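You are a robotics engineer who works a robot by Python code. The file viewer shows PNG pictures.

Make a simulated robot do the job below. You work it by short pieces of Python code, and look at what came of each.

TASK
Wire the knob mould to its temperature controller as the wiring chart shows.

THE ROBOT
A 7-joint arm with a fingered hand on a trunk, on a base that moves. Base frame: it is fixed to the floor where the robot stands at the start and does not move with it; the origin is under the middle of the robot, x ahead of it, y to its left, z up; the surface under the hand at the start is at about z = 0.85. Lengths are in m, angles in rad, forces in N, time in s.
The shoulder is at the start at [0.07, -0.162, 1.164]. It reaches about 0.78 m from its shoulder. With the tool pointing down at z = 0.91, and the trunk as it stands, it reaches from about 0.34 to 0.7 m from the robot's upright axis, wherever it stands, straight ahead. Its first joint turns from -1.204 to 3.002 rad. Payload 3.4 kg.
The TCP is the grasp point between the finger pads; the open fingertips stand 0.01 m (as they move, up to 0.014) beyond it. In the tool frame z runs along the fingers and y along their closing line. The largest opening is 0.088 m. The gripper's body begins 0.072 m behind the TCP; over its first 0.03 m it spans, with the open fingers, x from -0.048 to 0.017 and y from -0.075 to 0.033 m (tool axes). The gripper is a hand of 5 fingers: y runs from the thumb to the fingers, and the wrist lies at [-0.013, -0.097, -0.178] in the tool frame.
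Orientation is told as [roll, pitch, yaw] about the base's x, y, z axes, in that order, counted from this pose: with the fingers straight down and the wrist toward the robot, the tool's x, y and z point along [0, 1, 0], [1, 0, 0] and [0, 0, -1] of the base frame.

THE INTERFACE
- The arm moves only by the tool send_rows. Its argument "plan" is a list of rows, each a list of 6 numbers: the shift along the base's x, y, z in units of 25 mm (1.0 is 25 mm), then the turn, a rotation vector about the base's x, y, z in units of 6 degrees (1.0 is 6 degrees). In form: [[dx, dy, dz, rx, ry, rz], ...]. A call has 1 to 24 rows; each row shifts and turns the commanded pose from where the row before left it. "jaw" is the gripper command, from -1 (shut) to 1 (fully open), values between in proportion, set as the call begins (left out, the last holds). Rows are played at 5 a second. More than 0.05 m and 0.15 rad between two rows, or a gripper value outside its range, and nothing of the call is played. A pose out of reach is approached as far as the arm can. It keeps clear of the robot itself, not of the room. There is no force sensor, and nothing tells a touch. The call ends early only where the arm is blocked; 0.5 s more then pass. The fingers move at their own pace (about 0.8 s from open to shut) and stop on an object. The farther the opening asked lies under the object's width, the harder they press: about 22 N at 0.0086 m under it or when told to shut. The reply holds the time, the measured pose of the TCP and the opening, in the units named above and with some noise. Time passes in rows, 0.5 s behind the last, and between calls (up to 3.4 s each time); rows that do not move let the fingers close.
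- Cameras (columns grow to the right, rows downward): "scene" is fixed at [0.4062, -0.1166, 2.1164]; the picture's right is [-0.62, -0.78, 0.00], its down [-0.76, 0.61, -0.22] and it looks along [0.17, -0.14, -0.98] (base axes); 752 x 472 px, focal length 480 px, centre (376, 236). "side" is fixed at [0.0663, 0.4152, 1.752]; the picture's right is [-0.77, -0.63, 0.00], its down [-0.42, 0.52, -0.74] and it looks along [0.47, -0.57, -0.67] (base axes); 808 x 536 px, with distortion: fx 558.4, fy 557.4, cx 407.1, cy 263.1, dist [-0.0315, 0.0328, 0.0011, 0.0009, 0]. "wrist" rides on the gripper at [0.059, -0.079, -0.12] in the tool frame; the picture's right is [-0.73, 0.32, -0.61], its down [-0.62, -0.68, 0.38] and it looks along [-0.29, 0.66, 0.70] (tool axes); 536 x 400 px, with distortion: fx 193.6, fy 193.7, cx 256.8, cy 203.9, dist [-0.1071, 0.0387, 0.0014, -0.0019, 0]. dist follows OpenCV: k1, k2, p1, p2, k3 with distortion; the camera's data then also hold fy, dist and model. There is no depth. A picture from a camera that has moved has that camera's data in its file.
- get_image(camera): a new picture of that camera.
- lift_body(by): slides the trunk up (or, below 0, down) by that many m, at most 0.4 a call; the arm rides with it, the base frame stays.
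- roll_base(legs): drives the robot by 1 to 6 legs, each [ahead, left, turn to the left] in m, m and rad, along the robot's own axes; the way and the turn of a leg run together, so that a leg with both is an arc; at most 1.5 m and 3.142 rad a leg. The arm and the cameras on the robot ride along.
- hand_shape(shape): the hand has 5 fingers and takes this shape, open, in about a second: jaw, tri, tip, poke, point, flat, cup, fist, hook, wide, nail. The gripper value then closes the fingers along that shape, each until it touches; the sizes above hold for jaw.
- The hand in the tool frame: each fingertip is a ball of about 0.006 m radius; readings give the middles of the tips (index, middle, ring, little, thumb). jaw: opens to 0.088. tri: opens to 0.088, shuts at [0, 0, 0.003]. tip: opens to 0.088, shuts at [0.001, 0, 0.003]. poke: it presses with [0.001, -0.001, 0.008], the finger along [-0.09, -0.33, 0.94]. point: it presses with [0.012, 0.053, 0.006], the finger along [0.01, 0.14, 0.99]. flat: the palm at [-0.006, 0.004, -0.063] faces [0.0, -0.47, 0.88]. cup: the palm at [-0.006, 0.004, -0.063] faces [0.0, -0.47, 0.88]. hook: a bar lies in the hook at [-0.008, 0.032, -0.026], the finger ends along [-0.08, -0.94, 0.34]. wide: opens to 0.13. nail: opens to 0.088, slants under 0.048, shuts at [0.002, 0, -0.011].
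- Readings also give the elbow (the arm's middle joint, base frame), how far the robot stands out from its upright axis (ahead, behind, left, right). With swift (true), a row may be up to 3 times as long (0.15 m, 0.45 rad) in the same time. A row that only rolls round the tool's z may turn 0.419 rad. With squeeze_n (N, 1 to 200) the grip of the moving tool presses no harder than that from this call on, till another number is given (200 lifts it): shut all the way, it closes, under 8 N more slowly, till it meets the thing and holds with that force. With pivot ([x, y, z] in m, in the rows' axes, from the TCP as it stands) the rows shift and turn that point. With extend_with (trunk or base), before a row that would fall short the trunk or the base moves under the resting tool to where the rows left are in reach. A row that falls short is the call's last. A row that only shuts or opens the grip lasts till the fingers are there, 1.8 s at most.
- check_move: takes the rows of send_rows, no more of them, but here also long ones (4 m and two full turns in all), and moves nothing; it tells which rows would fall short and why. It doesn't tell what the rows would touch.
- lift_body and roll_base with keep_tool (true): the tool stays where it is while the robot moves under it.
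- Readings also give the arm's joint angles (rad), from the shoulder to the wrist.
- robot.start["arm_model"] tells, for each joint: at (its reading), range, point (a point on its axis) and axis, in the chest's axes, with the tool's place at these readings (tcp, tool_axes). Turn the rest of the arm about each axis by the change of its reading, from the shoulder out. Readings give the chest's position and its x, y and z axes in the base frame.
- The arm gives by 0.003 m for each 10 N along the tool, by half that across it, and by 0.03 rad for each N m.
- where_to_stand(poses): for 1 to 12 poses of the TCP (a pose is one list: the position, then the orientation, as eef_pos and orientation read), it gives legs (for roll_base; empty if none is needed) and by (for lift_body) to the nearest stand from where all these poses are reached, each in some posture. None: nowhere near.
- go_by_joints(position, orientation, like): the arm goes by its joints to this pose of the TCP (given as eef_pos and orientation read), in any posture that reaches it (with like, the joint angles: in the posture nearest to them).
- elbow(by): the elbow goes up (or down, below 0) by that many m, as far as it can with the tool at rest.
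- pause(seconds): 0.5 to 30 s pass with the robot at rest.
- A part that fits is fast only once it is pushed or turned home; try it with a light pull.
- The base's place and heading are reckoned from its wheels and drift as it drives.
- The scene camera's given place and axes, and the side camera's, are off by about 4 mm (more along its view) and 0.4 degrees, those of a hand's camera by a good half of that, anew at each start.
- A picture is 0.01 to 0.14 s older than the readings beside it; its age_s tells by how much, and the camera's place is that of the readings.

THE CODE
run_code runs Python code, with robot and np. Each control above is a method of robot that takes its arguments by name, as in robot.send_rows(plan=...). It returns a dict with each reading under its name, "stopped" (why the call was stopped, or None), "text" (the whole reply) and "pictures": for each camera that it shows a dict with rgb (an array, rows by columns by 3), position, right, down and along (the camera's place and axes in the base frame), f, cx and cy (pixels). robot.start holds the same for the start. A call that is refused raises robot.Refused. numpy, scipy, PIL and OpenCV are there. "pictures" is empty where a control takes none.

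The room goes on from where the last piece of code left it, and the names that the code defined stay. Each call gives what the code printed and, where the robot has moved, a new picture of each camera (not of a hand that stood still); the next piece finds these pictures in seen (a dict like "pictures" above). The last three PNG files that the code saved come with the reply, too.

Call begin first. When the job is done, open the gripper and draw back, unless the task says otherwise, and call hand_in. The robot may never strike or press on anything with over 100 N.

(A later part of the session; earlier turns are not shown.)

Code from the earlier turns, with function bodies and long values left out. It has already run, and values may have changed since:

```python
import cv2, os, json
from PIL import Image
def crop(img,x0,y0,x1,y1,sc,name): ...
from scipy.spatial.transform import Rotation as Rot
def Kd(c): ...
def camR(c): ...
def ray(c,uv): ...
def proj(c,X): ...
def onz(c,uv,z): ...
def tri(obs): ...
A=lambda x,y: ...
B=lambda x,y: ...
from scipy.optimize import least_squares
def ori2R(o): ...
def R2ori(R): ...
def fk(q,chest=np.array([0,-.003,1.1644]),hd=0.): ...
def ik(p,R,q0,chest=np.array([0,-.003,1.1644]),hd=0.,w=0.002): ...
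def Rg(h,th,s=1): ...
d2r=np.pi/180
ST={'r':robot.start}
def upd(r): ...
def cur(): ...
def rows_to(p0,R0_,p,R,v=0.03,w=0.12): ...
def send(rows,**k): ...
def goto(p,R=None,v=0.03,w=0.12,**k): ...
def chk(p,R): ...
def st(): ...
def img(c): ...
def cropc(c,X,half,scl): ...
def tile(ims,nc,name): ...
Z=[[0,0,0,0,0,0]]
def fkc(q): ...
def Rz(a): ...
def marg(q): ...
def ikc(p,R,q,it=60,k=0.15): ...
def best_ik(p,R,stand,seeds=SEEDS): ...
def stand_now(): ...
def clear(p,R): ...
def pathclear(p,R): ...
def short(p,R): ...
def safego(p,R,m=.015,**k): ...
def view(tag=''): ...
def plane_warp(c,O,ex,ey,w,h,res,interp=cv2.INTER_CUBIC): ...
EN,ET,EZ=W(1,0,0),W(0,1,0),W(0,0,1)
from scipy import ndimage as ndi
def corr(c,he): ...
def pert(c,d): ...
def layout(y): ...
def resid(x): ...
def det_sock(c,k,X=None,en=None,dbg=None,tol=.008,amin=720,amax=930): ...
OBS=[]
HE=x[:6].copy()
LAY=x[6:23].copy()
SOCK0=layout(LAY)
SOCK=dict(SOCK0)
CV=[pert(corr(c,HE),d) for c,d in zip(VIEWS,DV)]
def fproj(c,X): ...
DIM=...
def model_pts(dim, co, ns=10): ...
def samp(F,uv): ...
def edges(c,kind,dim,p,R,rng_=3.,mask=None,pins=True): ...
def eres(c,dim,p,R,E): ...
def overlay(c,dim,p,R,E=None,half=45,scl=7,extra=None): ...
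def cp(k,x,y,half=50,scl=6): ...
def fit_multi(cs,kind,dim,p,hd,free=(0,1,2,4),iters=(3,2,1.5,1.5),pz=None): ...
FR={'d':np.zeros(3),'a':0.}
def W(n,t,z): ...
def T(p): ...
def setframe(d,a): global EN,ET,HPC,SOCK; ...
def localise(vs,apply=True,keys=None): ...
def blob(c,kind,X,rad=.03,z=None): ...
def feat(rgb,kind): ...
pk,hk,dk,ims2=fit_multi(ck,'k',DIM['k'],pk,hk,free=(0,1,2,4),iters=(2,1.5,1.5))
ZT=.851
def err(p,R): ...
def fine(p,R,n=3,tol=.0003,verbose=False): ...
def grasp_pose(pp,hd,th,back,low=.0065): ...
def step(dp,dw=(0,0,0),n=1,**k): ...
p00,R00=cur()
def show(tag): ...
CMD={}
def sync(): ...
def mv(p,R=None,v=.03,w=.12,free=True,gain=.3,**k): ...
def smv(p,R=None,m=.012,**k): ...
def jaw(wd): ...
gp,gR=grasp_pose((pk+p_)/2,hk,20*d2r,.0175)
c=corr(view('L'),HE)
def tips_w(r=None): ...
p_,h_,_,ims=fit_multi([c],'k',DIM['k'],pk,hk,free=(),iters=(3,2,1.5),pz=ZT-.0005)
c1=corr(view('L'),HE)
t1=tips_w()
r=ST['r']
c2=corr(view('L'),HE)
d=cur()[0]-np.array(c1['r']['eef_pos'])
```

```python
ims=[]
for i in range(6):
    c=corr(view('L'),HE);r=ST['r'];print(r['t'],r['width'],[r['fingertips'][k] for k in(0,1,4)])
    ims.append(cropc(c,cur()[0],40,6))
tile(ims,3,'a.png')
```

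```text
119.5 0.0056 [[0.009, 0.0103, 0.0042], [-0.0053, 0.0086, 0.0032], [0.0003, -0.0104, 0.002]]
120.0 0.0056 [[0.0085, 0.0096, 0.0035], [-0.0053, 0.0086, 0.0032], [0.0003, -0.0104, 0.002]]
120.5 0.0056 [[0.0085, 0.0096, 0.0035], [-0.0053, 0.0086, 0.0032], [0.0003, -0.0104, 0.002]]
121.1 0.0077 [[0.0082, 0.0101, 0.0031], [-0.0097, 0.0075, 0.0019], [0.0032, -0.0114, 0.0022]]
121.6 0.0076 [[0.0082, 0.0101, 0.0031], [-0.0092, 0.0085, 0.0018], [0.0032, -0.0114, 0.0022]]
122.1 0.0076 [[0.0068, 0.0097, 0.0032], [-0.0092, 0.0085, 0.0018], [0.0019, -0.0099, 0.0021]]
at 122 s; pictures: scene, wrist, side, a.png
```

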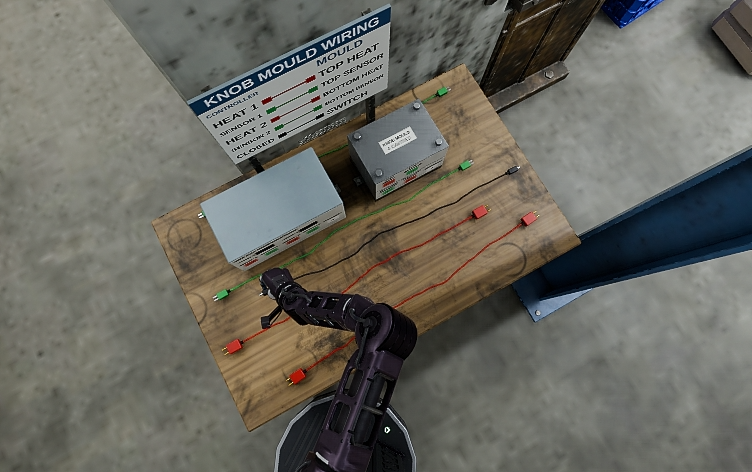

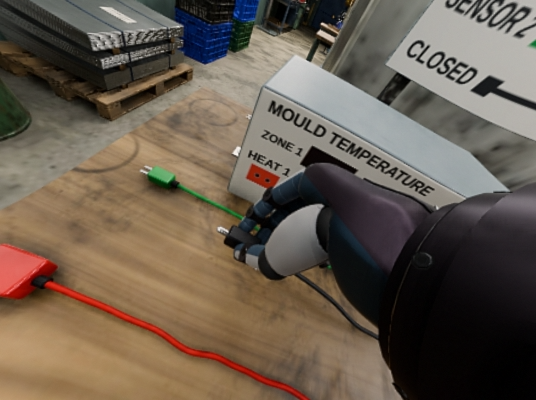

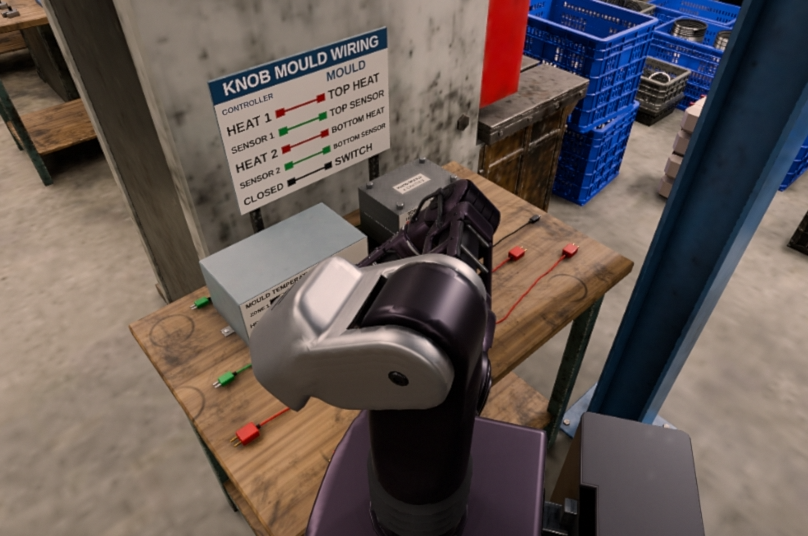

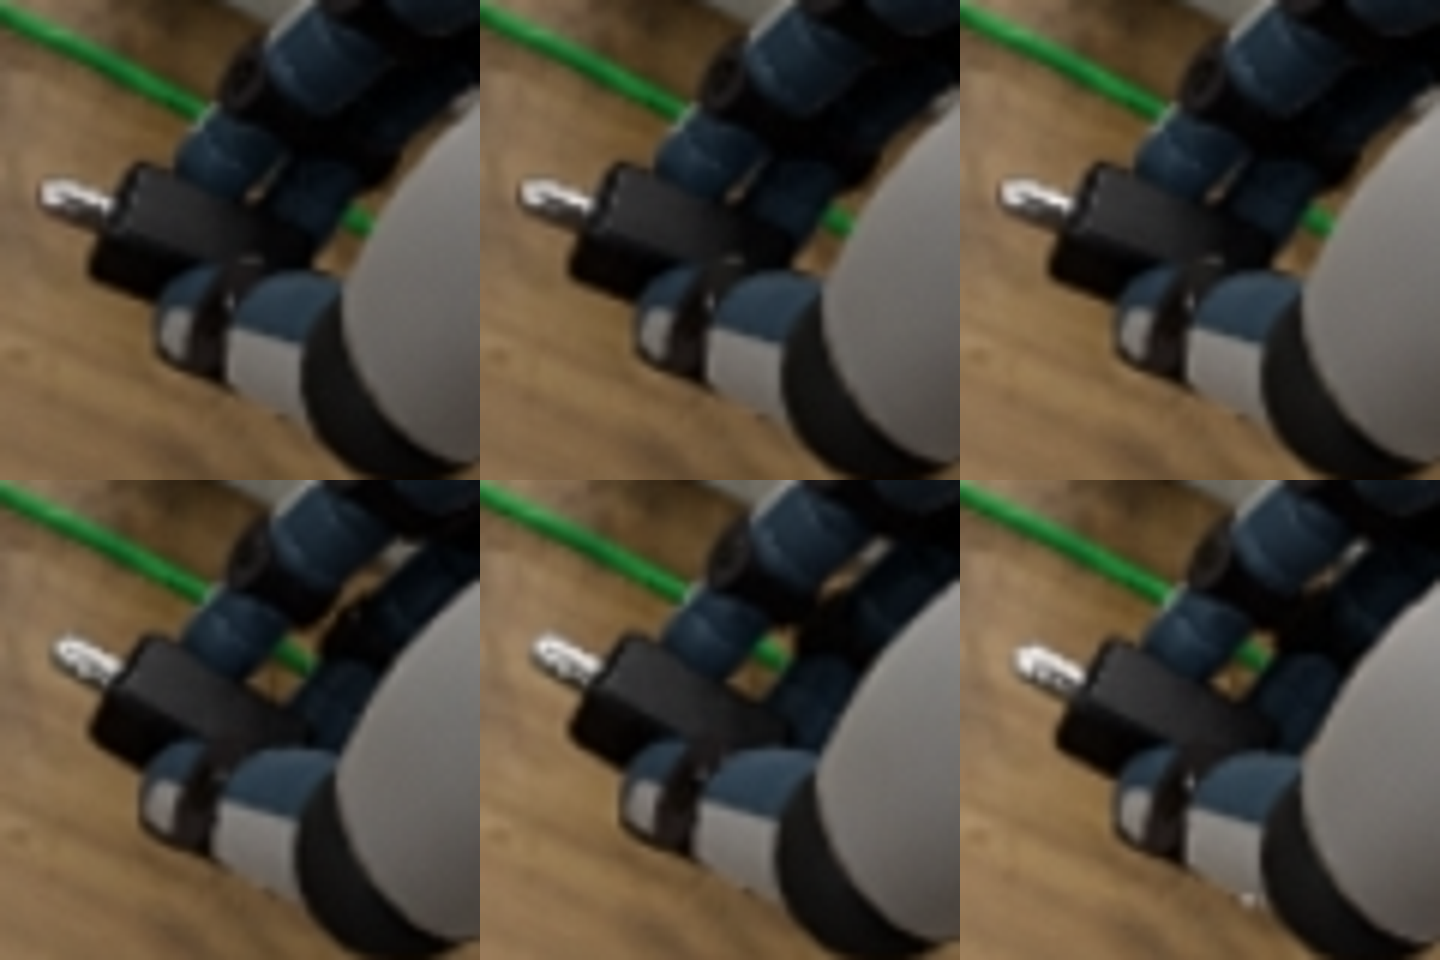

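```python
mv(gp+[-.004,0,.012],gR,v=.015,squeeze_n=10)
ims=[]
for sq in (10,6):
  send(Z*2,squeeze_n=sq)
  for i in range(6):
    c=corr(view('L'),HE);r=ST['r'];print(sq,r['t'],r['width'],[r['fingertips'][k] for k in(0,1,4)])
    ims.append(cropc(c,cur()[0],40,4))
tile(ims,6,'a.png')
```

```text
10 124.4 0.0085 [[0.0073, 0.009, 0.003], [-0.0072, 0.0093, 0.0026], [-0.0019, -0.0124, 0.0018]]
10 125.1 0.0077 [[0.0073, 0.009, 0.003], [-0.0072, 0.0093, 0.0026], [0.0001, -0.0122, 0.0025]]
10 125.7 0.0077 [[0.0073, 0.009, 0.003], [-0.0072, 0.0093, 0.0026], [0.0001, -0.0122, 0.0025]]
10 126.2 0.0092 [[0.0073, 0.009, 0.003], [-0.0072, 0.0093, 0.0026], [-0.0003, -0.012, 0.0024]]
10 126.7 0.0092 [[0.0073, 0.009, 0.003], [-0.0072, 0.0093, 0.0026], [-0.0003, -0.012, 0.0024]]
10 127.2 0.0092 [[0.0073, 0.009, 0.003], [-0.0072, 0.0093, 0.0026], [-0.0003, -0.012, 0.0024]]
6 128.5 0.0079 [[0.0073, 0.009, 0.003], [-0.007, 0.0087, 0.0036], [-0.0001, -0.0123, 0.0027]]
6 129.0 0.008 [[0.0073, 0.009, 0.003], [-0.007, 0.0087, 0.0036], [-0.0001, -0.0123, 0.0027]]
6 129.5 0.008 [[0.0073, 0.009, 0.003], [-0.007, 0.0087, 0.0036], [-0.0001, -0.0123, 0.0027]]
6 130.1 0.008 [[0.0073, 0.009, 0.003], [-0.007, 0.0087, 0.0036], [-0.0001, -0.0123, 0.0027]]
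6 130.6 0.008 [[0.0073, 0.009, 0.003], [-0.007, 0.0087, 0.0036], [-0.0001, -0.0123, 0.0027]]
6 131.1 0.008 [[0.0073, 0.009, 0.003], [-0.007, 0.0087, 0.0036], [-0.0001, -0.0123, 0.0027]]
at 131 s; pictures: scene, wrist, side, a.png
```

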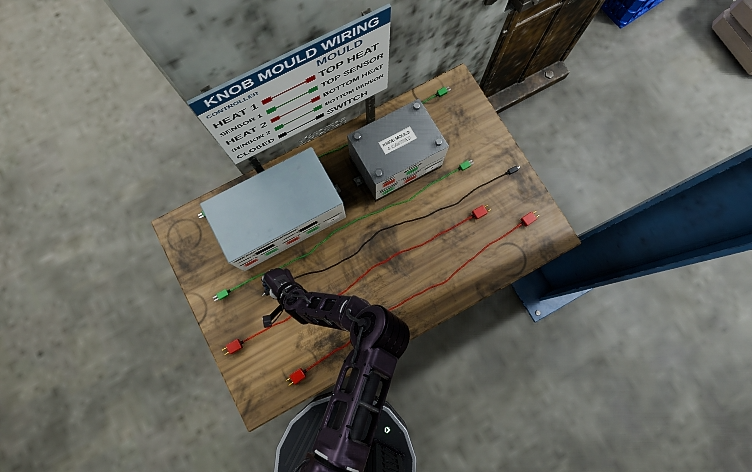

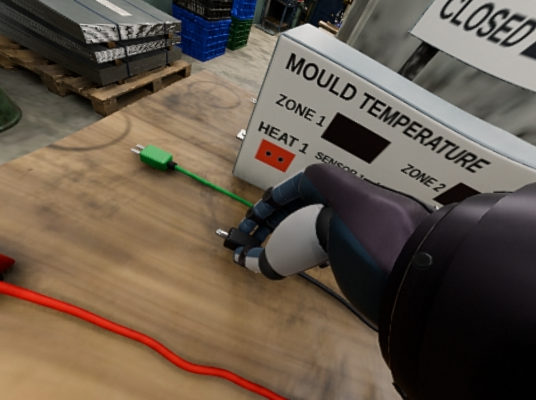

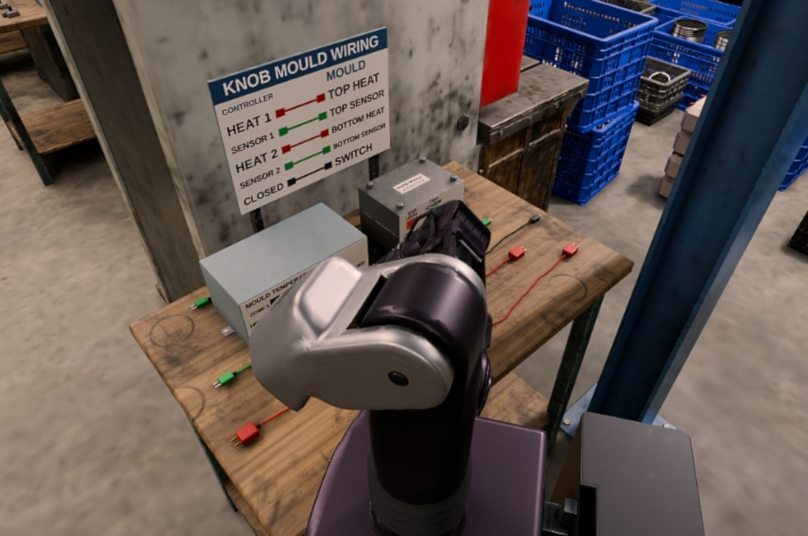

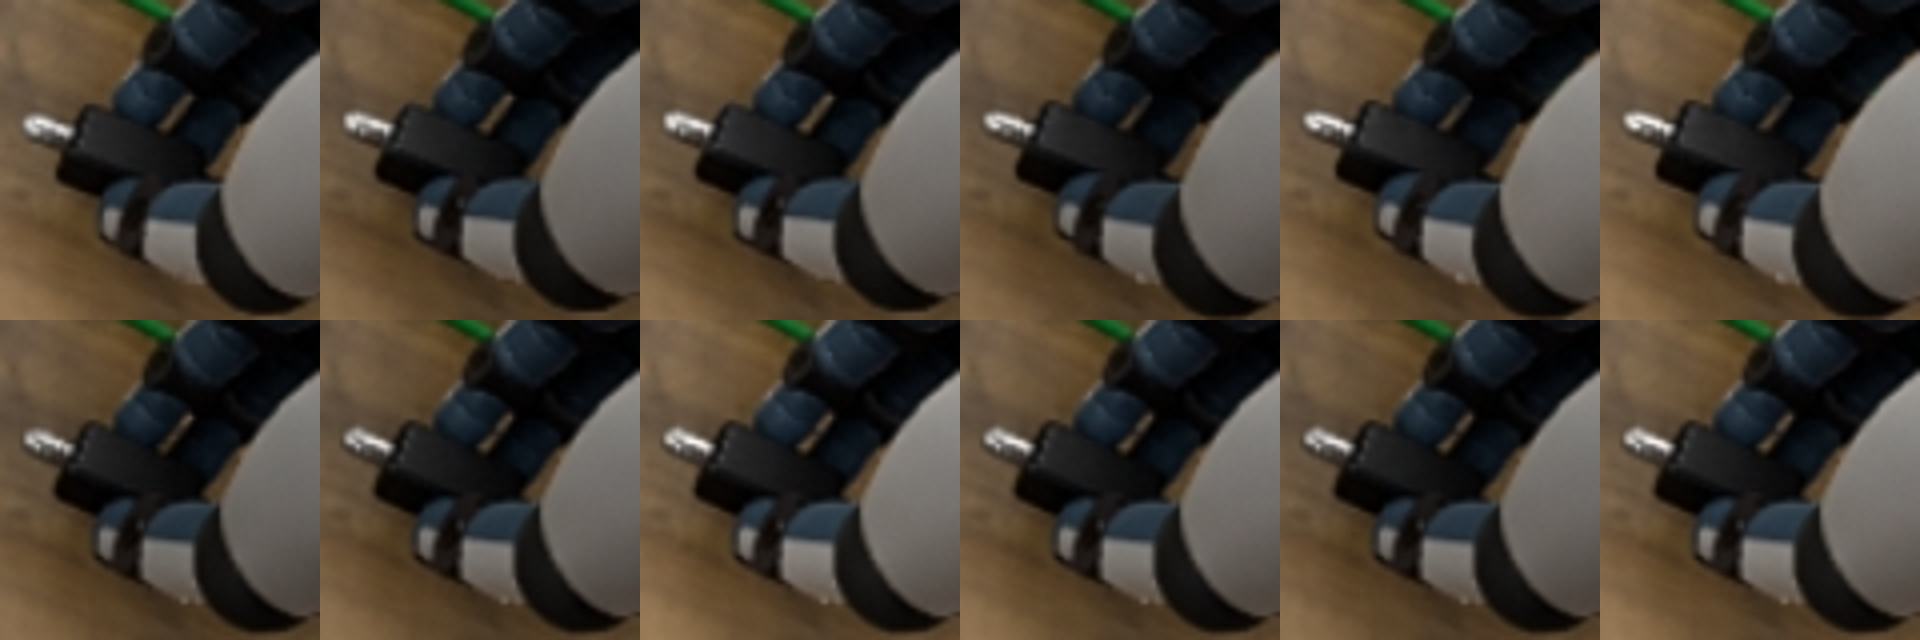

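```python
mv(gp+[-.004,0,0],gR,v=.003,free=False);send(Z*3,jaw=jaw(.024))
c=corr(view('L'),HE)
p_,h_,_,ims=fit_multi([c],'k',DIM['k'],p_+[-.005,0,0],h_+.03,free=(),iters=(4,3,2,1.5),pz=ZT-.0005)
p,R=cur();print(R.T@(p_-p),Rz(h_).T@(p_-p),h_/d2r,R2ori(R)[2]/d2r+90)
tile(ims,1,'a.png')
```

```text
p [0.6715 0.0404 0.8805] hd 79.84212059756503 dim [27.7 13.8 13.9  2.  11.   0.   2.6  2.6] bottom 0.8735395978521161 rms 3.048425585348402 [36]
[ 0.0229 -0.012  -0.011 ] [0.018  0.0116 0.0182] 79.84212059756503 78.36895675884429
at 135 s; pictures: scene, wrist, side, a.png
```

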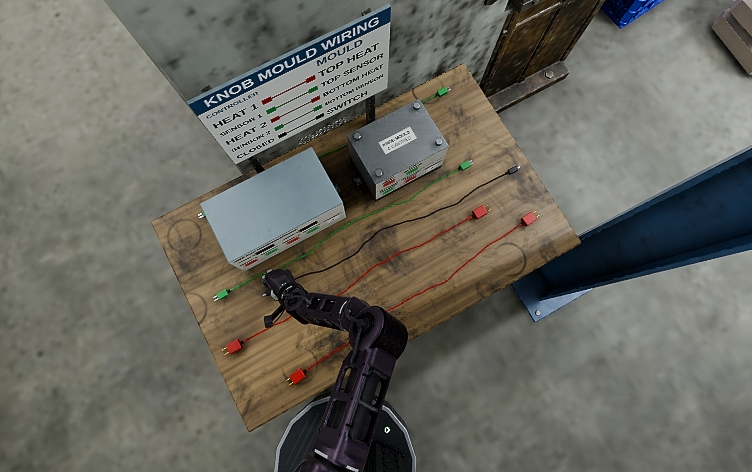

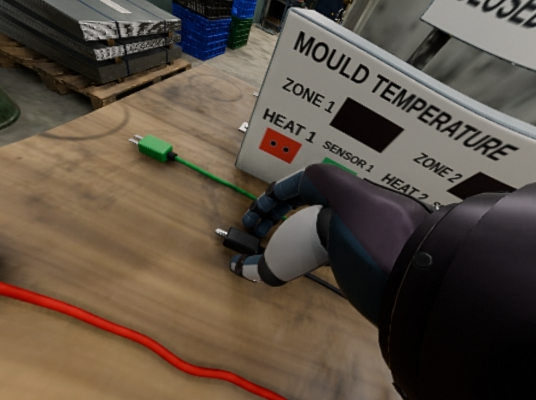

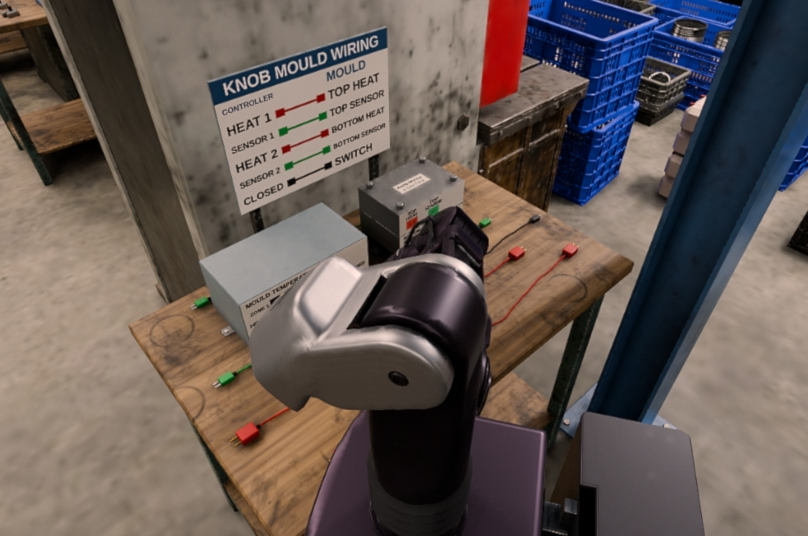

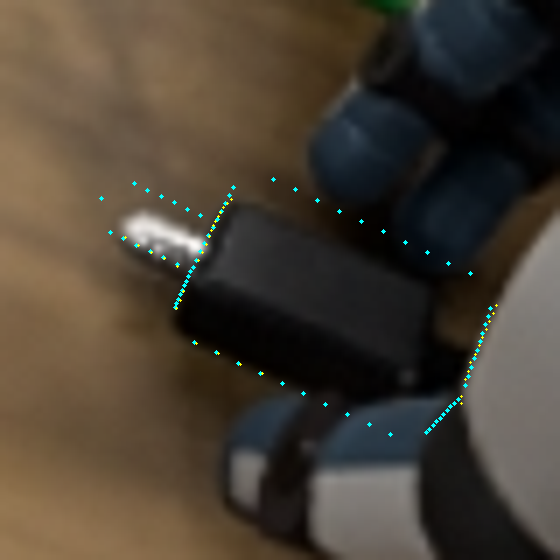

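```python
def model2(dim,co,ns=12):
    Pn,N,Ty=model_pts(dim,co,ns)
    L,Wd,Ht,r=dim[:4];cen=np.array([-L/2,0,0]);h=np.array([L,Wd,Ht])/2-r;k=0
    for a in range(3):
        b,c_=(a+1)%3,(a+2)%3
        for sb in(-1,1):
            for s_c in(-1,1):
                for u in np.linspace(-.9,.9,ns):
                    if Ty[k]<0:
                        q=cen.copy();q[a]+=u*h[a];q[b]+=sb*h[b];q[c_]+=s_c*h[c_];v=co-q;v/=np.linalg.norm(v)
                        if v[b]*sb>.3 and v[c_]*s_c>.3:
                            q[b]+=sb*r*.707;q[c_]+=s_c*r*.707;Pn[k]=q;Ty[k]=3
                    k+=1
    return Pn,N,Ty
def thumb_uv(c):
    r=c['r'];return fproj(c,tips_w(r)[4])
def masked(c,uv):
    if 'r' not in c: return np.zeros(len(uv),bool)
    u,v=thumb_uv(c);x,y=uv[:,0],uv[:,1]
    return (np.hypot(x-u-1.5,y-v-1.5)<11)|((x>u)&(y>v-10)&(y<v+25))|((x>u+19+.5*(v-4-y))&(y>v-50)&(y<v+25))
def prep(c):
    if 'SQ' not in c:
        up=cv2.resize(c['rgb'],None,fx=3,fy=3,interpolation=cv2.INTER_CUBIC).astype(np.float32)
        up=ndi.gaussian_filter(up,(1,1,0));c['SQ']=up
    return c['SQ']
def s3(F,uv):
    q=(uv*3+1).astype(np.float32);sh=q.shape[:-1];q=q.reshape(-1,1,2) if q.ndim==2 else q.reshape(q.shape[0],-1,2)
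    return cv2.remap(F,q,None,cv2.INTER_LINEAR,borderMode=cv2.BORDER_REPLICATE).reshape(*sh,3)
def uvn(c,dim,p,R):
    Pn,N,Ty=model2(dim,R.T@(c['position']-p));uv=fproj(c,p+Pn@R.T);n=fproj(c,p+(Pn+.0005*N)@R.T)-uv;n/=np.linalg.norm(n,axis=1)[:,None]
    ok=(Ty>=0)&~masked(c,uv)&(uv[:,0]>3)&(uv[:,1]>3)&(uv[:,0]<c['rgb'].shape[1]-4)&(uv[:,1]<c['rgb'].shape[0]-4)
    return Pn,uv,n,Ty,ok
def escore(c,kind,uv,n,Ty,d=.7):
    F=prep(c);a=s3(F,uv-d*n);b=s3(F,uv+d*n)
    g=np.linalg.norm(a-b,axis=-1)/np.sqrt((a+b).mean(-1)/2+8)
    if kind!='k':
        gf=(feat(a,kind)-feat(b,kind))/6.;T0=(Ty==0).reshape((-1,)+(1,)*(g.ndim-1));g=np.where(T0,np.maximum(gf,0),g)
    return g
def coarse(c,kind,dim,p,R,rg=6,ang=12):
    Pn,uv,n,Ty,ok=uvn(c,dim,p,R);uv,n,Ty,Pn=uv[ok],n[ok],Ty[ok],Pn[ok]
    cen=uv.mean(0);gx,gy=np.meshgrid(np.arange(-rg,rg+.1,.5),np.arange(-rg,rg+.1,.5));sh=np.c_[gx.ravel(),gy.ravel()];best=(-1,)
    for a in np.arange(-ang,ang+.1,2)*d2r:
        Q=Rz(a)[:2,:2];u2=(uv-cen)@Q.T+cen;n2=n@Q.T
        s=np.minimum(escore(c,kind,u2[:,None]+sh[None],n2[:,None],Ty,.9),6).mean(0)*(1-.1*(sh**2).sum(1)/rg**2-.1*(a/d2r/max(ang,1))**2);j=np.argmax(s)
        if s[j]>best[0]: best=(s[j],u2+sh[j])
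    return Pn,best[1]
def fit_pose(c,kind,p0,R0_,sp,sr,dim=None,piv=None,rg=6,ang=12,extra=None,init=None):
    # priors: sp (3) about pivot in plug axes, sr (3) roll,pitch,yaw
    dim=DIM[kind] if dim is None else dim;piv=np.array([-.0175,0,0]) if piv is None else piv;sg=np.r_[sp,sr]
    def pose(x):
        R=R0_@Rot.from_rotvec(x[3:]*sg[3:]).as_matrix();return p0+R0_@(piv+x[:3]*sg[:3])-R@piv,R
    x=np.zeros(6)
    if init is not None: x=np.r_[R0_.T@(init[0]+init[1]@piv-p0)-piv,Rot.from_matrix(R0_.T@init[1]).as_rotvec()]/sg
    if rg>0:
        Pn,tgt=coarse(c,kind,dim,*pose(x),rg,ang)
        def f(x):
            p,R=pose(x);return np.r_[(fproj(c,p+Pn@R.T)-tgt).ravel()/2.,x]
        x=least_squares(f,x).x
    for it,rr in enumerate((1.6,1.3,1.1,1.1)):
        p,R=pose(x);Pn,uv,n,Ty,ok=uvn(c,dim,p,R);I=np.where(ok)[0];ss=np.arange(-rr,rr+.01,.1)
        g=escore(c,kind,uv[I,None]+ss[None,:,None]*n[I,None],n[I,None],Ty[I],.55);j=np.argmax(g*np.exp(-ss**2/(2*(1.3*rr)**2)),1);j2=np.argmax(g,1)
        j=np.where(abs(j-j2)<=3,j2,j);gm=g[np.arange(len(I)),j];good=(gm>1.3)&(j>0)&(j<len(ss)-1)
        I=I[good];tg=uv[I]+ss[j[good],None]*n[I];nn=n[I];w=np.minimum(gm[good]/3.5,1)*np.where(Ty[I]==3,.4,1)*np.where(Ty[I]==1,.7 if kind!='k' else .35,1)
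        e0=ss[j[good]];PP=Pn[I]
        for k in range(2):
            ww=w/np.sqrt(1+(e0/(.8 if it==0 else .35))**2)
            def f(x):
                p,R=pose(x);return np.r_[((fproj(c,p+PP@R.T)-tg)*nn).sum(1)*ww/.45,x,extra(p,R) if extra else []]
            s=least_squares(f,x);x=s.x;p,R=pose(x);e0=((fproj(c,p+PP@R.T)-tg)*nn).sum(1)
    C=np.linalg.inv(s.jac.T@s.jac)
    return dict(p=p,R=R,d=x*sg,sd=np.sqrt(np.diag(C))*sg,n=len(I),rms=np.sqrt(np.mean(e0**2)),E=[(0,t) for t in tg],dim=dim,kind=kind)
def ov(c,F,half=36,scl=10,extra=None,gam=.7):
    p,R,dim=F['p'],F['R'],F['dim'];u=fproj(c,p+R@[-dim[0]/4,0,0]);x0=int(u[0]-half);y0=int(u[1]-half)
    im=np.array(Image.fromarray(c['rgb']).crop((x0,y0,x0+2*half,y0+2*half)).resize((2*half*scl,)*2,Image.BICUBIC));im=(255*(im/255.)**gam).astype(np.uint8)
    f=lambda q:tuple(int(round(v)) for v in (np.array(q)-[x0,y0]+.5)*scl-.5)
    Pn,uv,n,Ty,ok=uvn(c,dim,p,R)
    for q in uv[ok]: cv2.circle(im,f(q),2,(0,255,255),-1)
    for e in F.get('E',[]): cv2.circle(im,f(e[1]),1,(255,255,0),-1)
    if extra is not None:
        for X in extra: cv2.drawMarker(im,f(fproj(c,np.array(X))),(255,0,255),cv2.MARKER_CROSS,12,1)
    return Image.fromarray(im)
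def on_table(c,kind,p,hd,rg=6,ang=12):
    p=np.array(p,float);p[2]=ZT+DIM[kind][2]/2
    F=fit_pose(c,kind,p,Rz(hd),[.01,.01,.0004],[.005,.005,.3],rg=rg,ang=ang);F['hd']=np.arctan2(F['R'][1,0],F['R'][0,0]);return F
DIM['k'][4]=.0102
F=on_table(c,'k',[.682,.037,0],79*d2r);print(F['p'],F['hd']/d2r,F['n'],F['rms'],F['sd'])
p,R=cur();print(Rz(F['hd']).T@(F['p']-p),R2ori(R)[2]/d2r+90)
tile([ov(c,F,extra=tips_w()[[0,1,4]])],1,'a.png')
```

```text
[0.6826 0.0387 0.8576] 80.32701948527708 60 0.34360379799706187 [0.0001 0.0002 0.0004 0.005  0.005  0.0139]
[ 0.0184  0.0003 -0.0047] 78.36895675884429
at 135 s; pictures: a.png
```

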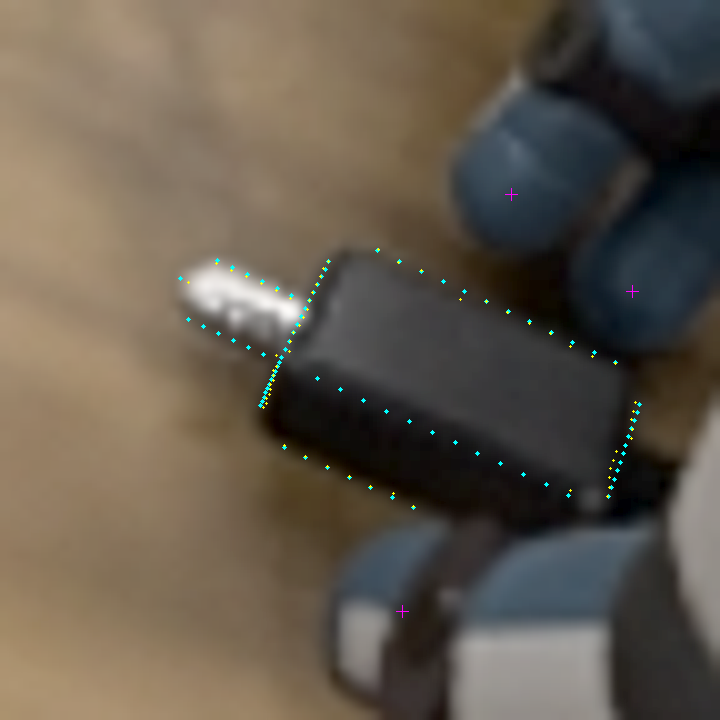

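```python
def tool_from_cam(c):
    return np.array(c['r']['eef_pos']),ori2R(c['r']['orientation'])
GR={}
def setgrip(c,F):
    # plug pose kept in the camera frame
    Rc=camR(c);GR['kind']=F['kind'];GR['p']=Rc.T@(F['p']-c['position']);GR['R']=Rc.T@F['R']
def held(c): Rc=camR(c);return c['position']+Rc@GR['p'],Rc@GR['R']
def inhand(c,sp=(.002,.001,.001),sr=(.05,.06,.06),rg=4,ang=10):
    Rc=camR(c);p0=c['position']+Rc@GR['p0'];R0_=Rc@GR['R0']
    F=fit_pose(c,GR['kind'],p0,R0_,sp,sr,rg=rg,ang=ang,init=held(c));setgrip(c,F)
    print('inhand d(mm)',np.round(F['d'][:3]*1000,1),'rpy',np.round(F['d'][3:]/d2r,1),'sd',np.round(F['sd'][:3]*1000,1),np.round(F['sd'][3:]/d2r,1),'n',F['n'],'rms',round(F['rms'],2),'w',c['r']['width'],[c['r']['fingertips'][k] for k in(0,1,4)])
    return F
gp,gR=grasp_pose(F['p'],F['hd'],20*d2r,.0175);mv(gp,gR,free=False)
c=corr(view('L'),HE);F=on_table(c,'k',F['p'],F['hd'],rg=3);setgrip(c,F);GR['p0']=GR['p'].copy();GR['R0']=GR['R'].copy()
p,R=cur();print(Rz(F['hd']).T@(F['p']-p),F['hd']/d2r,R2ori(R)[2]/d2r+90)
send(Z*5,jaw=-1,squeeze_n=7);ims=[]
c=corr(view('L'),HE);F=inhand(c);ims.append(ov(c,F,scl=8))
mv(gp+W(0,-.01,.02)-W(0,0,0),gR,v=.006);c=corr(view('L'),HE);F=inhand(c);ims.append(ov(c,F,scl=8))
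print(smv(W(.655,.05,.905),Rg(50*d2r,20*d2r),v=.02,w=.08))
print(smv(W(.665,-.089,.906),Rg(HPC,20*d2r),v=.02,w=.08));st()
c=corr(view('L'),HE);F=inhand(c);ims.append(ov(c,F,scl=8))
tile(ims,3,'a.png')
```

```text
[ 0.0179  0.0025 -0.0058] 79.19990824778041 80.3170132622891
inhand d(mm) [ 0. -0. -0.] rpy [-0.  0.  0.] sd [0.1 0.5 0.8] [2.5 1.6 1.5] n 48 rms 0.46 w 0.0083 [[0.0073, 0.0096, 0.0048], [-0.0075, 0.0118, 0.0032], [0.0004, -0.012, 0.0033]]
inhand d(mm) [ 0. -0.  0.] rpy [-0.  0. -0.] sd [0.1 0.5 0.8] [2.5 1.6 1.4] n 56 rms 0.45 w 0.0072 [[0.0074, 0.0113, 0.004], [-0.0073, 0.011, 0.0034], [0.0004, -0.012, 0.0033]]
True
True
p [0.6424, -0.2021, 0.9067] o [0.349, 0.008, -1.728] w 0.0077 q [0.195, 1.543, -1.005, 1.499, 0.749, -1.045, 2.775] elb [0.4063, -0.1338, 1.2592] chest [0.1245, 0.2493, 1.2898]
inhand d(mm) [ 0.  -0.7 -0.3] rpy [-2.3  0.5  1.4] sd [0.1 0.4 0.6] [1.8 1.5 1. ] n 64 rms 0.3 w 0.0077 [[0.007, 0.0102, 0.0038], [-0.0075, 0.0106, 0.0028], [-0.0005, -0.0127, 0.0029]]
at 145 s; pictures: scene, wrist, side, a.png
```

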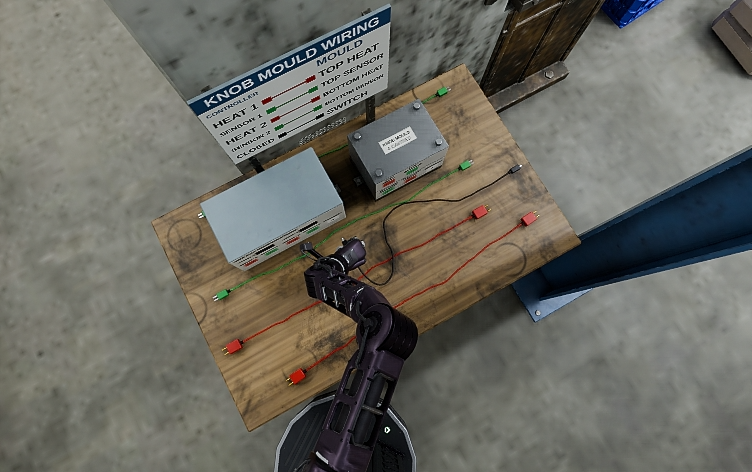

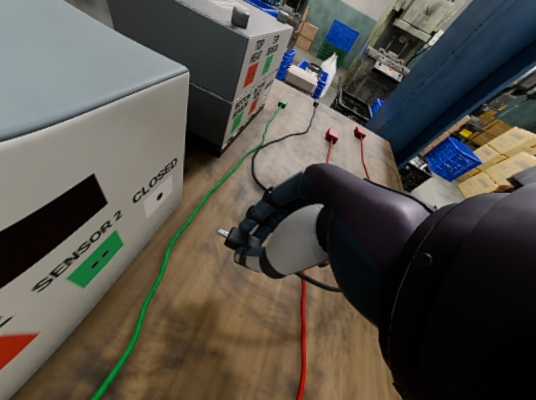

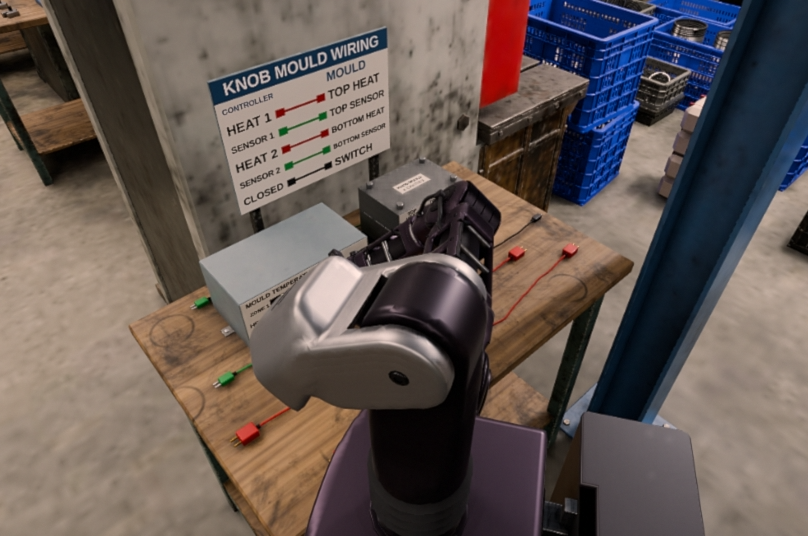

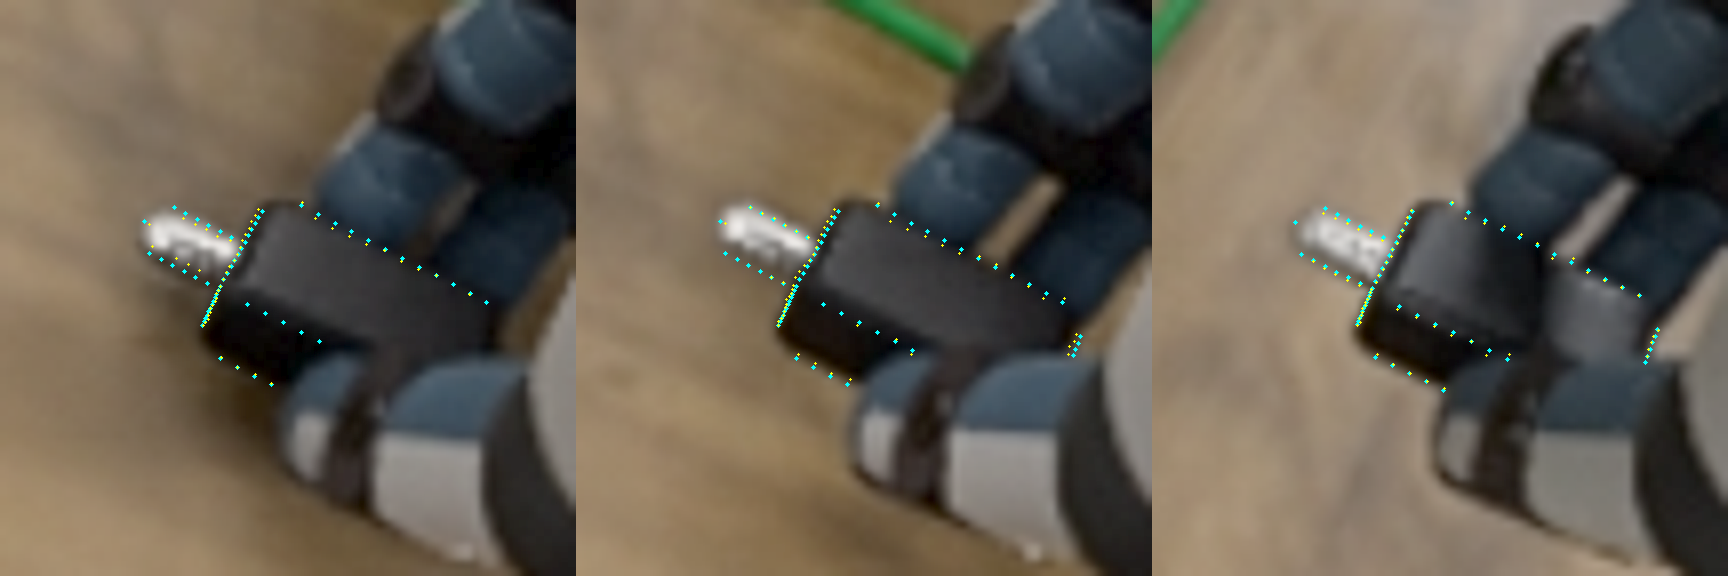

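```python
_ls=least_squares
def least_squares(f,x,**k):
    if not k: k={'method':'lm'};x=np.where(abs(x)<1e-4,0,x)
    return _ls(f,x,**k)
def refine(c,keys=None,verbose=True):
    O=[]
    for k in keys or SOCK:
        if np.linalg.norm(c['position']-SOCK[k])>.25: continue
        u=fproj(c,SOCK[k])
        if not(0<u[0]<536 and 0<u[1]<400): continue
        o=det_sock(c,k,tol=.005,amin=700,amax=980)
        if o: O.append((k,o[0]))
    if not O:
        if verbose: print('no sockets')
        return c
    sg=np.r_[[.0006]*3,[.001]*3]
    s=least_squares(lambda x:np.r_[np.concatenate([(fproj(pert(c,x*sg),SOCK[k])-uv)/.2 for k,uv in O]),x],np.zeros(6))
    if verbose: print('refine',[k for k,_ in O],np.round(Rz(HPC).T@(s.x*sg)[:3]*1000,1),'res',np.round(s.fun[:-6]*.2,1))
    return pert(c,s.x*sg)
def rel(c,key):
    p,R=held(c);Q=Rz(HPC);tip=p+R@[DIM[GR['kind']][4],0,0]
    d=Q.T@(tip-SOCK[key]);a=Rot.from_matrix(Q.T@R).as_rotvec()
    print('tip n,t,z mm',np.round(d*1000,1),'roll,pitch,yaw',np.round(a/d2r,1));return d,a,tip
def look(key,fit=True,**k):
    c=refine(corr(view(key),HE))
    F=inhand(c,**k) if fit else dict(p=held(c)[0],R=held(c)[1],dim=DIM[GR['kind']])
    d,a,tip=rel(c,key);LK.update(c=c,d=d,a=a,tip=tip,F=F)
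    return ov(c,F,scl=8,half=40,extra=[SOCK[key]])
LK={}
def align(gap,off=(0,0),rot=1.,v=.01):
    Q=Rz(HPC);dR=Rot.from_rotvec(-rot*(Q@LK['a'])).as_matrix()
    p,R=CMD['p'],CMD['R'];lever=LK['tip']-cur()[0]
    dp=Q@(np.array([-gap,off[0],off[1]])-LK['d'])+lever-dR@lever
    return mv(p+dp,dR@R,v=v,w=.05,free=False)
ims=[look('CL')];align(.025);ims.append(look('CL'));align(.012,rot=.5);ims.append(look('CL'));st()
tile(ims,3,'a.png')
```

```text
refine ['S2', 'CL'] [ 0.   0.9 -0.9] res [ 0.1  0.  -0.2  0. ]
inhand d(mm) [ 0.  -0.7 -0.2] rpy [-2.1  0.2  1.6] sd [0.1 0.4 0.7] [1.9 1.5 1. ] n 60 rms 0.28 w 0.0077 [[0.007, 0.0102, 0.0038], [-0.0075, 0.0106, 0.0028], [-0.0005, -0.0127, 0.0029]]
tip n,t,z mm [-54.3   1.6  -2.1] roll,pitch,yaw [-1.7  0.3  0.9]
refine ['S2', 'CL'] [ 0.4  0.4 -1. ] res [ 0.2 -0.  -0.3  0.1]
inhand d(mm) [-0.  -0.5  0. ] rpy [-2.   0.3  1. ] sd [0.1 0.4 0.7] [2.1 1.5 1.1] n 53 rms 0.35 w 0.0077 [[0.007, 0.0102, 0.0038], [-0.0075, 0.0106, 0.0028], [-0.0005, -0.0127, 0.0029]]
tip n,t,z mm [-24.8  -0.1  -0.1] roll,pitch,yaw [ 0.  -0.  -0.8]
no sockets
inhand d(mm) [-0.  -0.5  0.1] rpy [-2.2  0.9  0.8] sd [0.1 0.5 0.8] [2.1 1.5 1.2] n 50 rms 0.34 w 0.0077 [[0.007, 0.0102, 0.0038], [-0.0075, 0.0106, 0.0028], [-0.0005, -0.0127, 0.0029]]
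tip n,t,z mm [-14.6  -0.9   0.1] roll,pitch,yaw [-0.2  0.8 -1. ]
p [0.6839, -0.2109, 0.908] o [0.355, 0.034, -1.743] w 0.0077 q [0.29, 1.435, -0.935, 1.285, 0.794, -1.054, 2.566] elb [0.414, -0.1217, 1.2327] chest [0.1246, 0.2493, 1.2898]
at 148 s; pictures: scene, wrist, side, a.png
```

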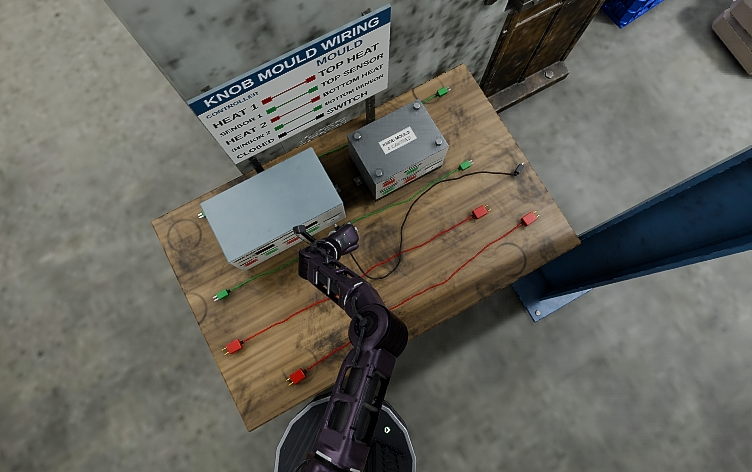

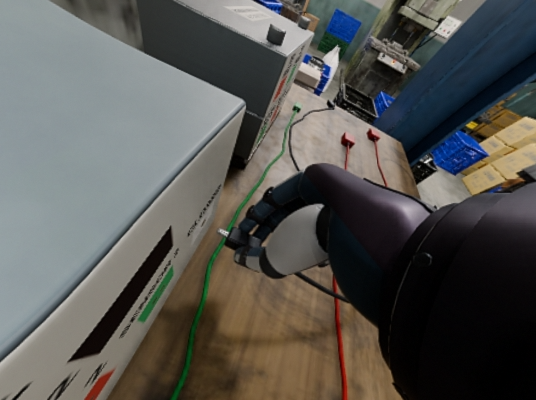

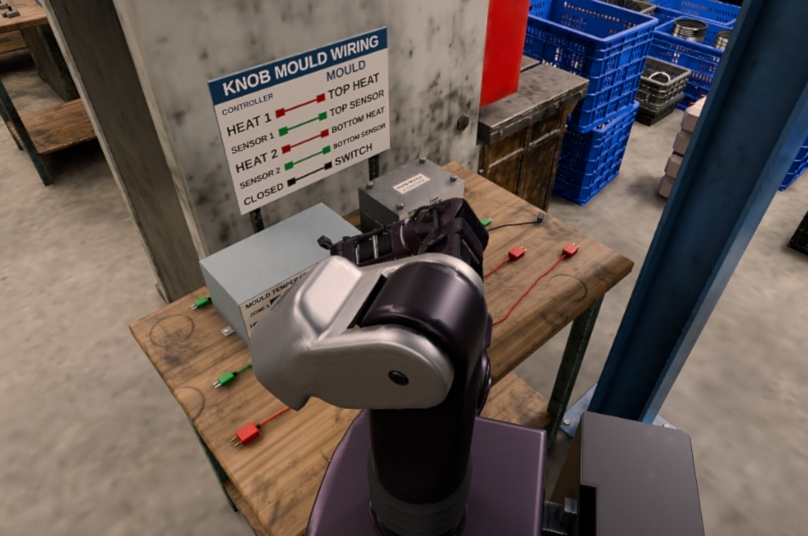

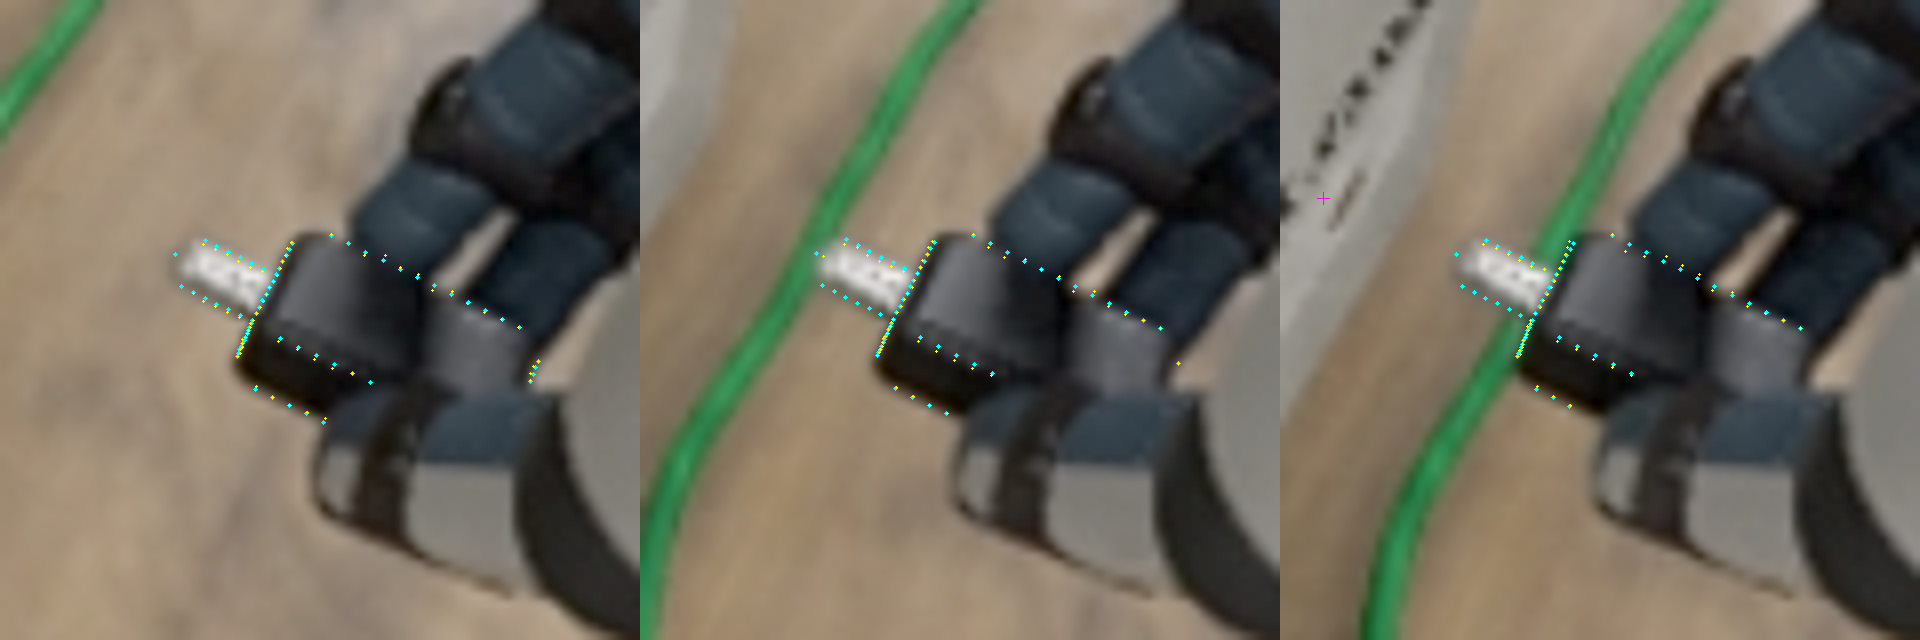

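```python
HM=np.zeros((400,536),np.uint8)
cv2.fillPoly(HM,[np.array([(240,222),(250,200),(275,180),(305,165),(330,160),(370,178),(400,188),(435,200),(470,190),(536,180),(536,400),(392,400),(378,330),(345,295),(328,272),(275,292),(232,278),(226,255),(245,250),(250,238)])],1)
HM=cv2.dilate(HM,np.ones((11,11),np.uint8))
RES=.00025
PAN={'ctl':dict(key='H2',w=.32,h=.15,off=(0,.02),hd=LAY[3]),'mould':dict(key='BH',w=.22,h=.15,off=(0,.035),hd=LAY[11])}
def pan_frame(nm,S=None,a=None):
    P_=PAN[nm];S=S or SOCK;a=FR['a'] if a is None else a;ex=-Rz(P_['hd']+a)@[0,1,0]
    return S[P_['key']]+ex*P_['off'][0]+EZ*P_['off'][1],ex,-EZ
ims=[]
for nm,P_ in PAN.items():
    O,ex,ey=pan_frame(nm,SOCK0,0.);en=np.cross(ex,EZ)*-1;acc=0;ws=0
    xs=(np.arange(int(round(P_['w']/RES)))+.5)*RES-P_['w']/2;ys=(np.arange(int(round(P_['h']/RES)))+.5)*RES-P_['h']/2
    X=O+xs[None,:,None]*ex+ys[:,None,None]*ey
    for i,c in enumerate(CV):
        if sum(1 for j,k,_ in OBS if j==i and (k in('H1','S1','H2','S2','CL'))==(nm=='ctl'))<1: continue
        im=plane_warp(c,O,ex,ey,P_['w'],P_['h'],RES).astype(np.float32)
        cm=dict(c);m=np.ones((400,536),np.float32)*(1-HM);m[:3]=0;m[-3:]=0;m[:,:3]=0;m[:,-3:]=0;cm['rgb']=cv2.distanceTransform(m.astype(np.uint8),cv2.DIST_L2,3).clip(0,12)/12
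        mk=plane_warp(cm,O,ex,ey,P_['w'],P_['h'],RES,cv2.INTER_LINEAR)
        d=X-c['position'];ds=np.linalg.norm(d,axis=2);cosi=abs(d@en)/ds;ca=(d@camR(c)[:,2])/ds
        w=mk*(cosi/ds*.1/np.maximum(ca,.5)**.5)**6
        lum=im.mean(2);sel=(mk>.5)&(abs(im[...,0]-im[...,1])<12)&(lum>90)
        if sel.sum()<1000: continue
        g=np.array([np.percentile(im[...,k][sel],60) for k in range(3)])
        acc=acc+im/g*170*w[...,None];ws=ws+w
    P_['img']=(acc/np.maximum(ws,1e-12)[...,None]).astype(np.float32);P_['ws']=ws
    ims.append(Image.fromarray(P_['img'].clip(0,255).astype(np.uint8)))
tile(ims,1,'a.png')
```

```text
at 148 s; pictures: a.png
```

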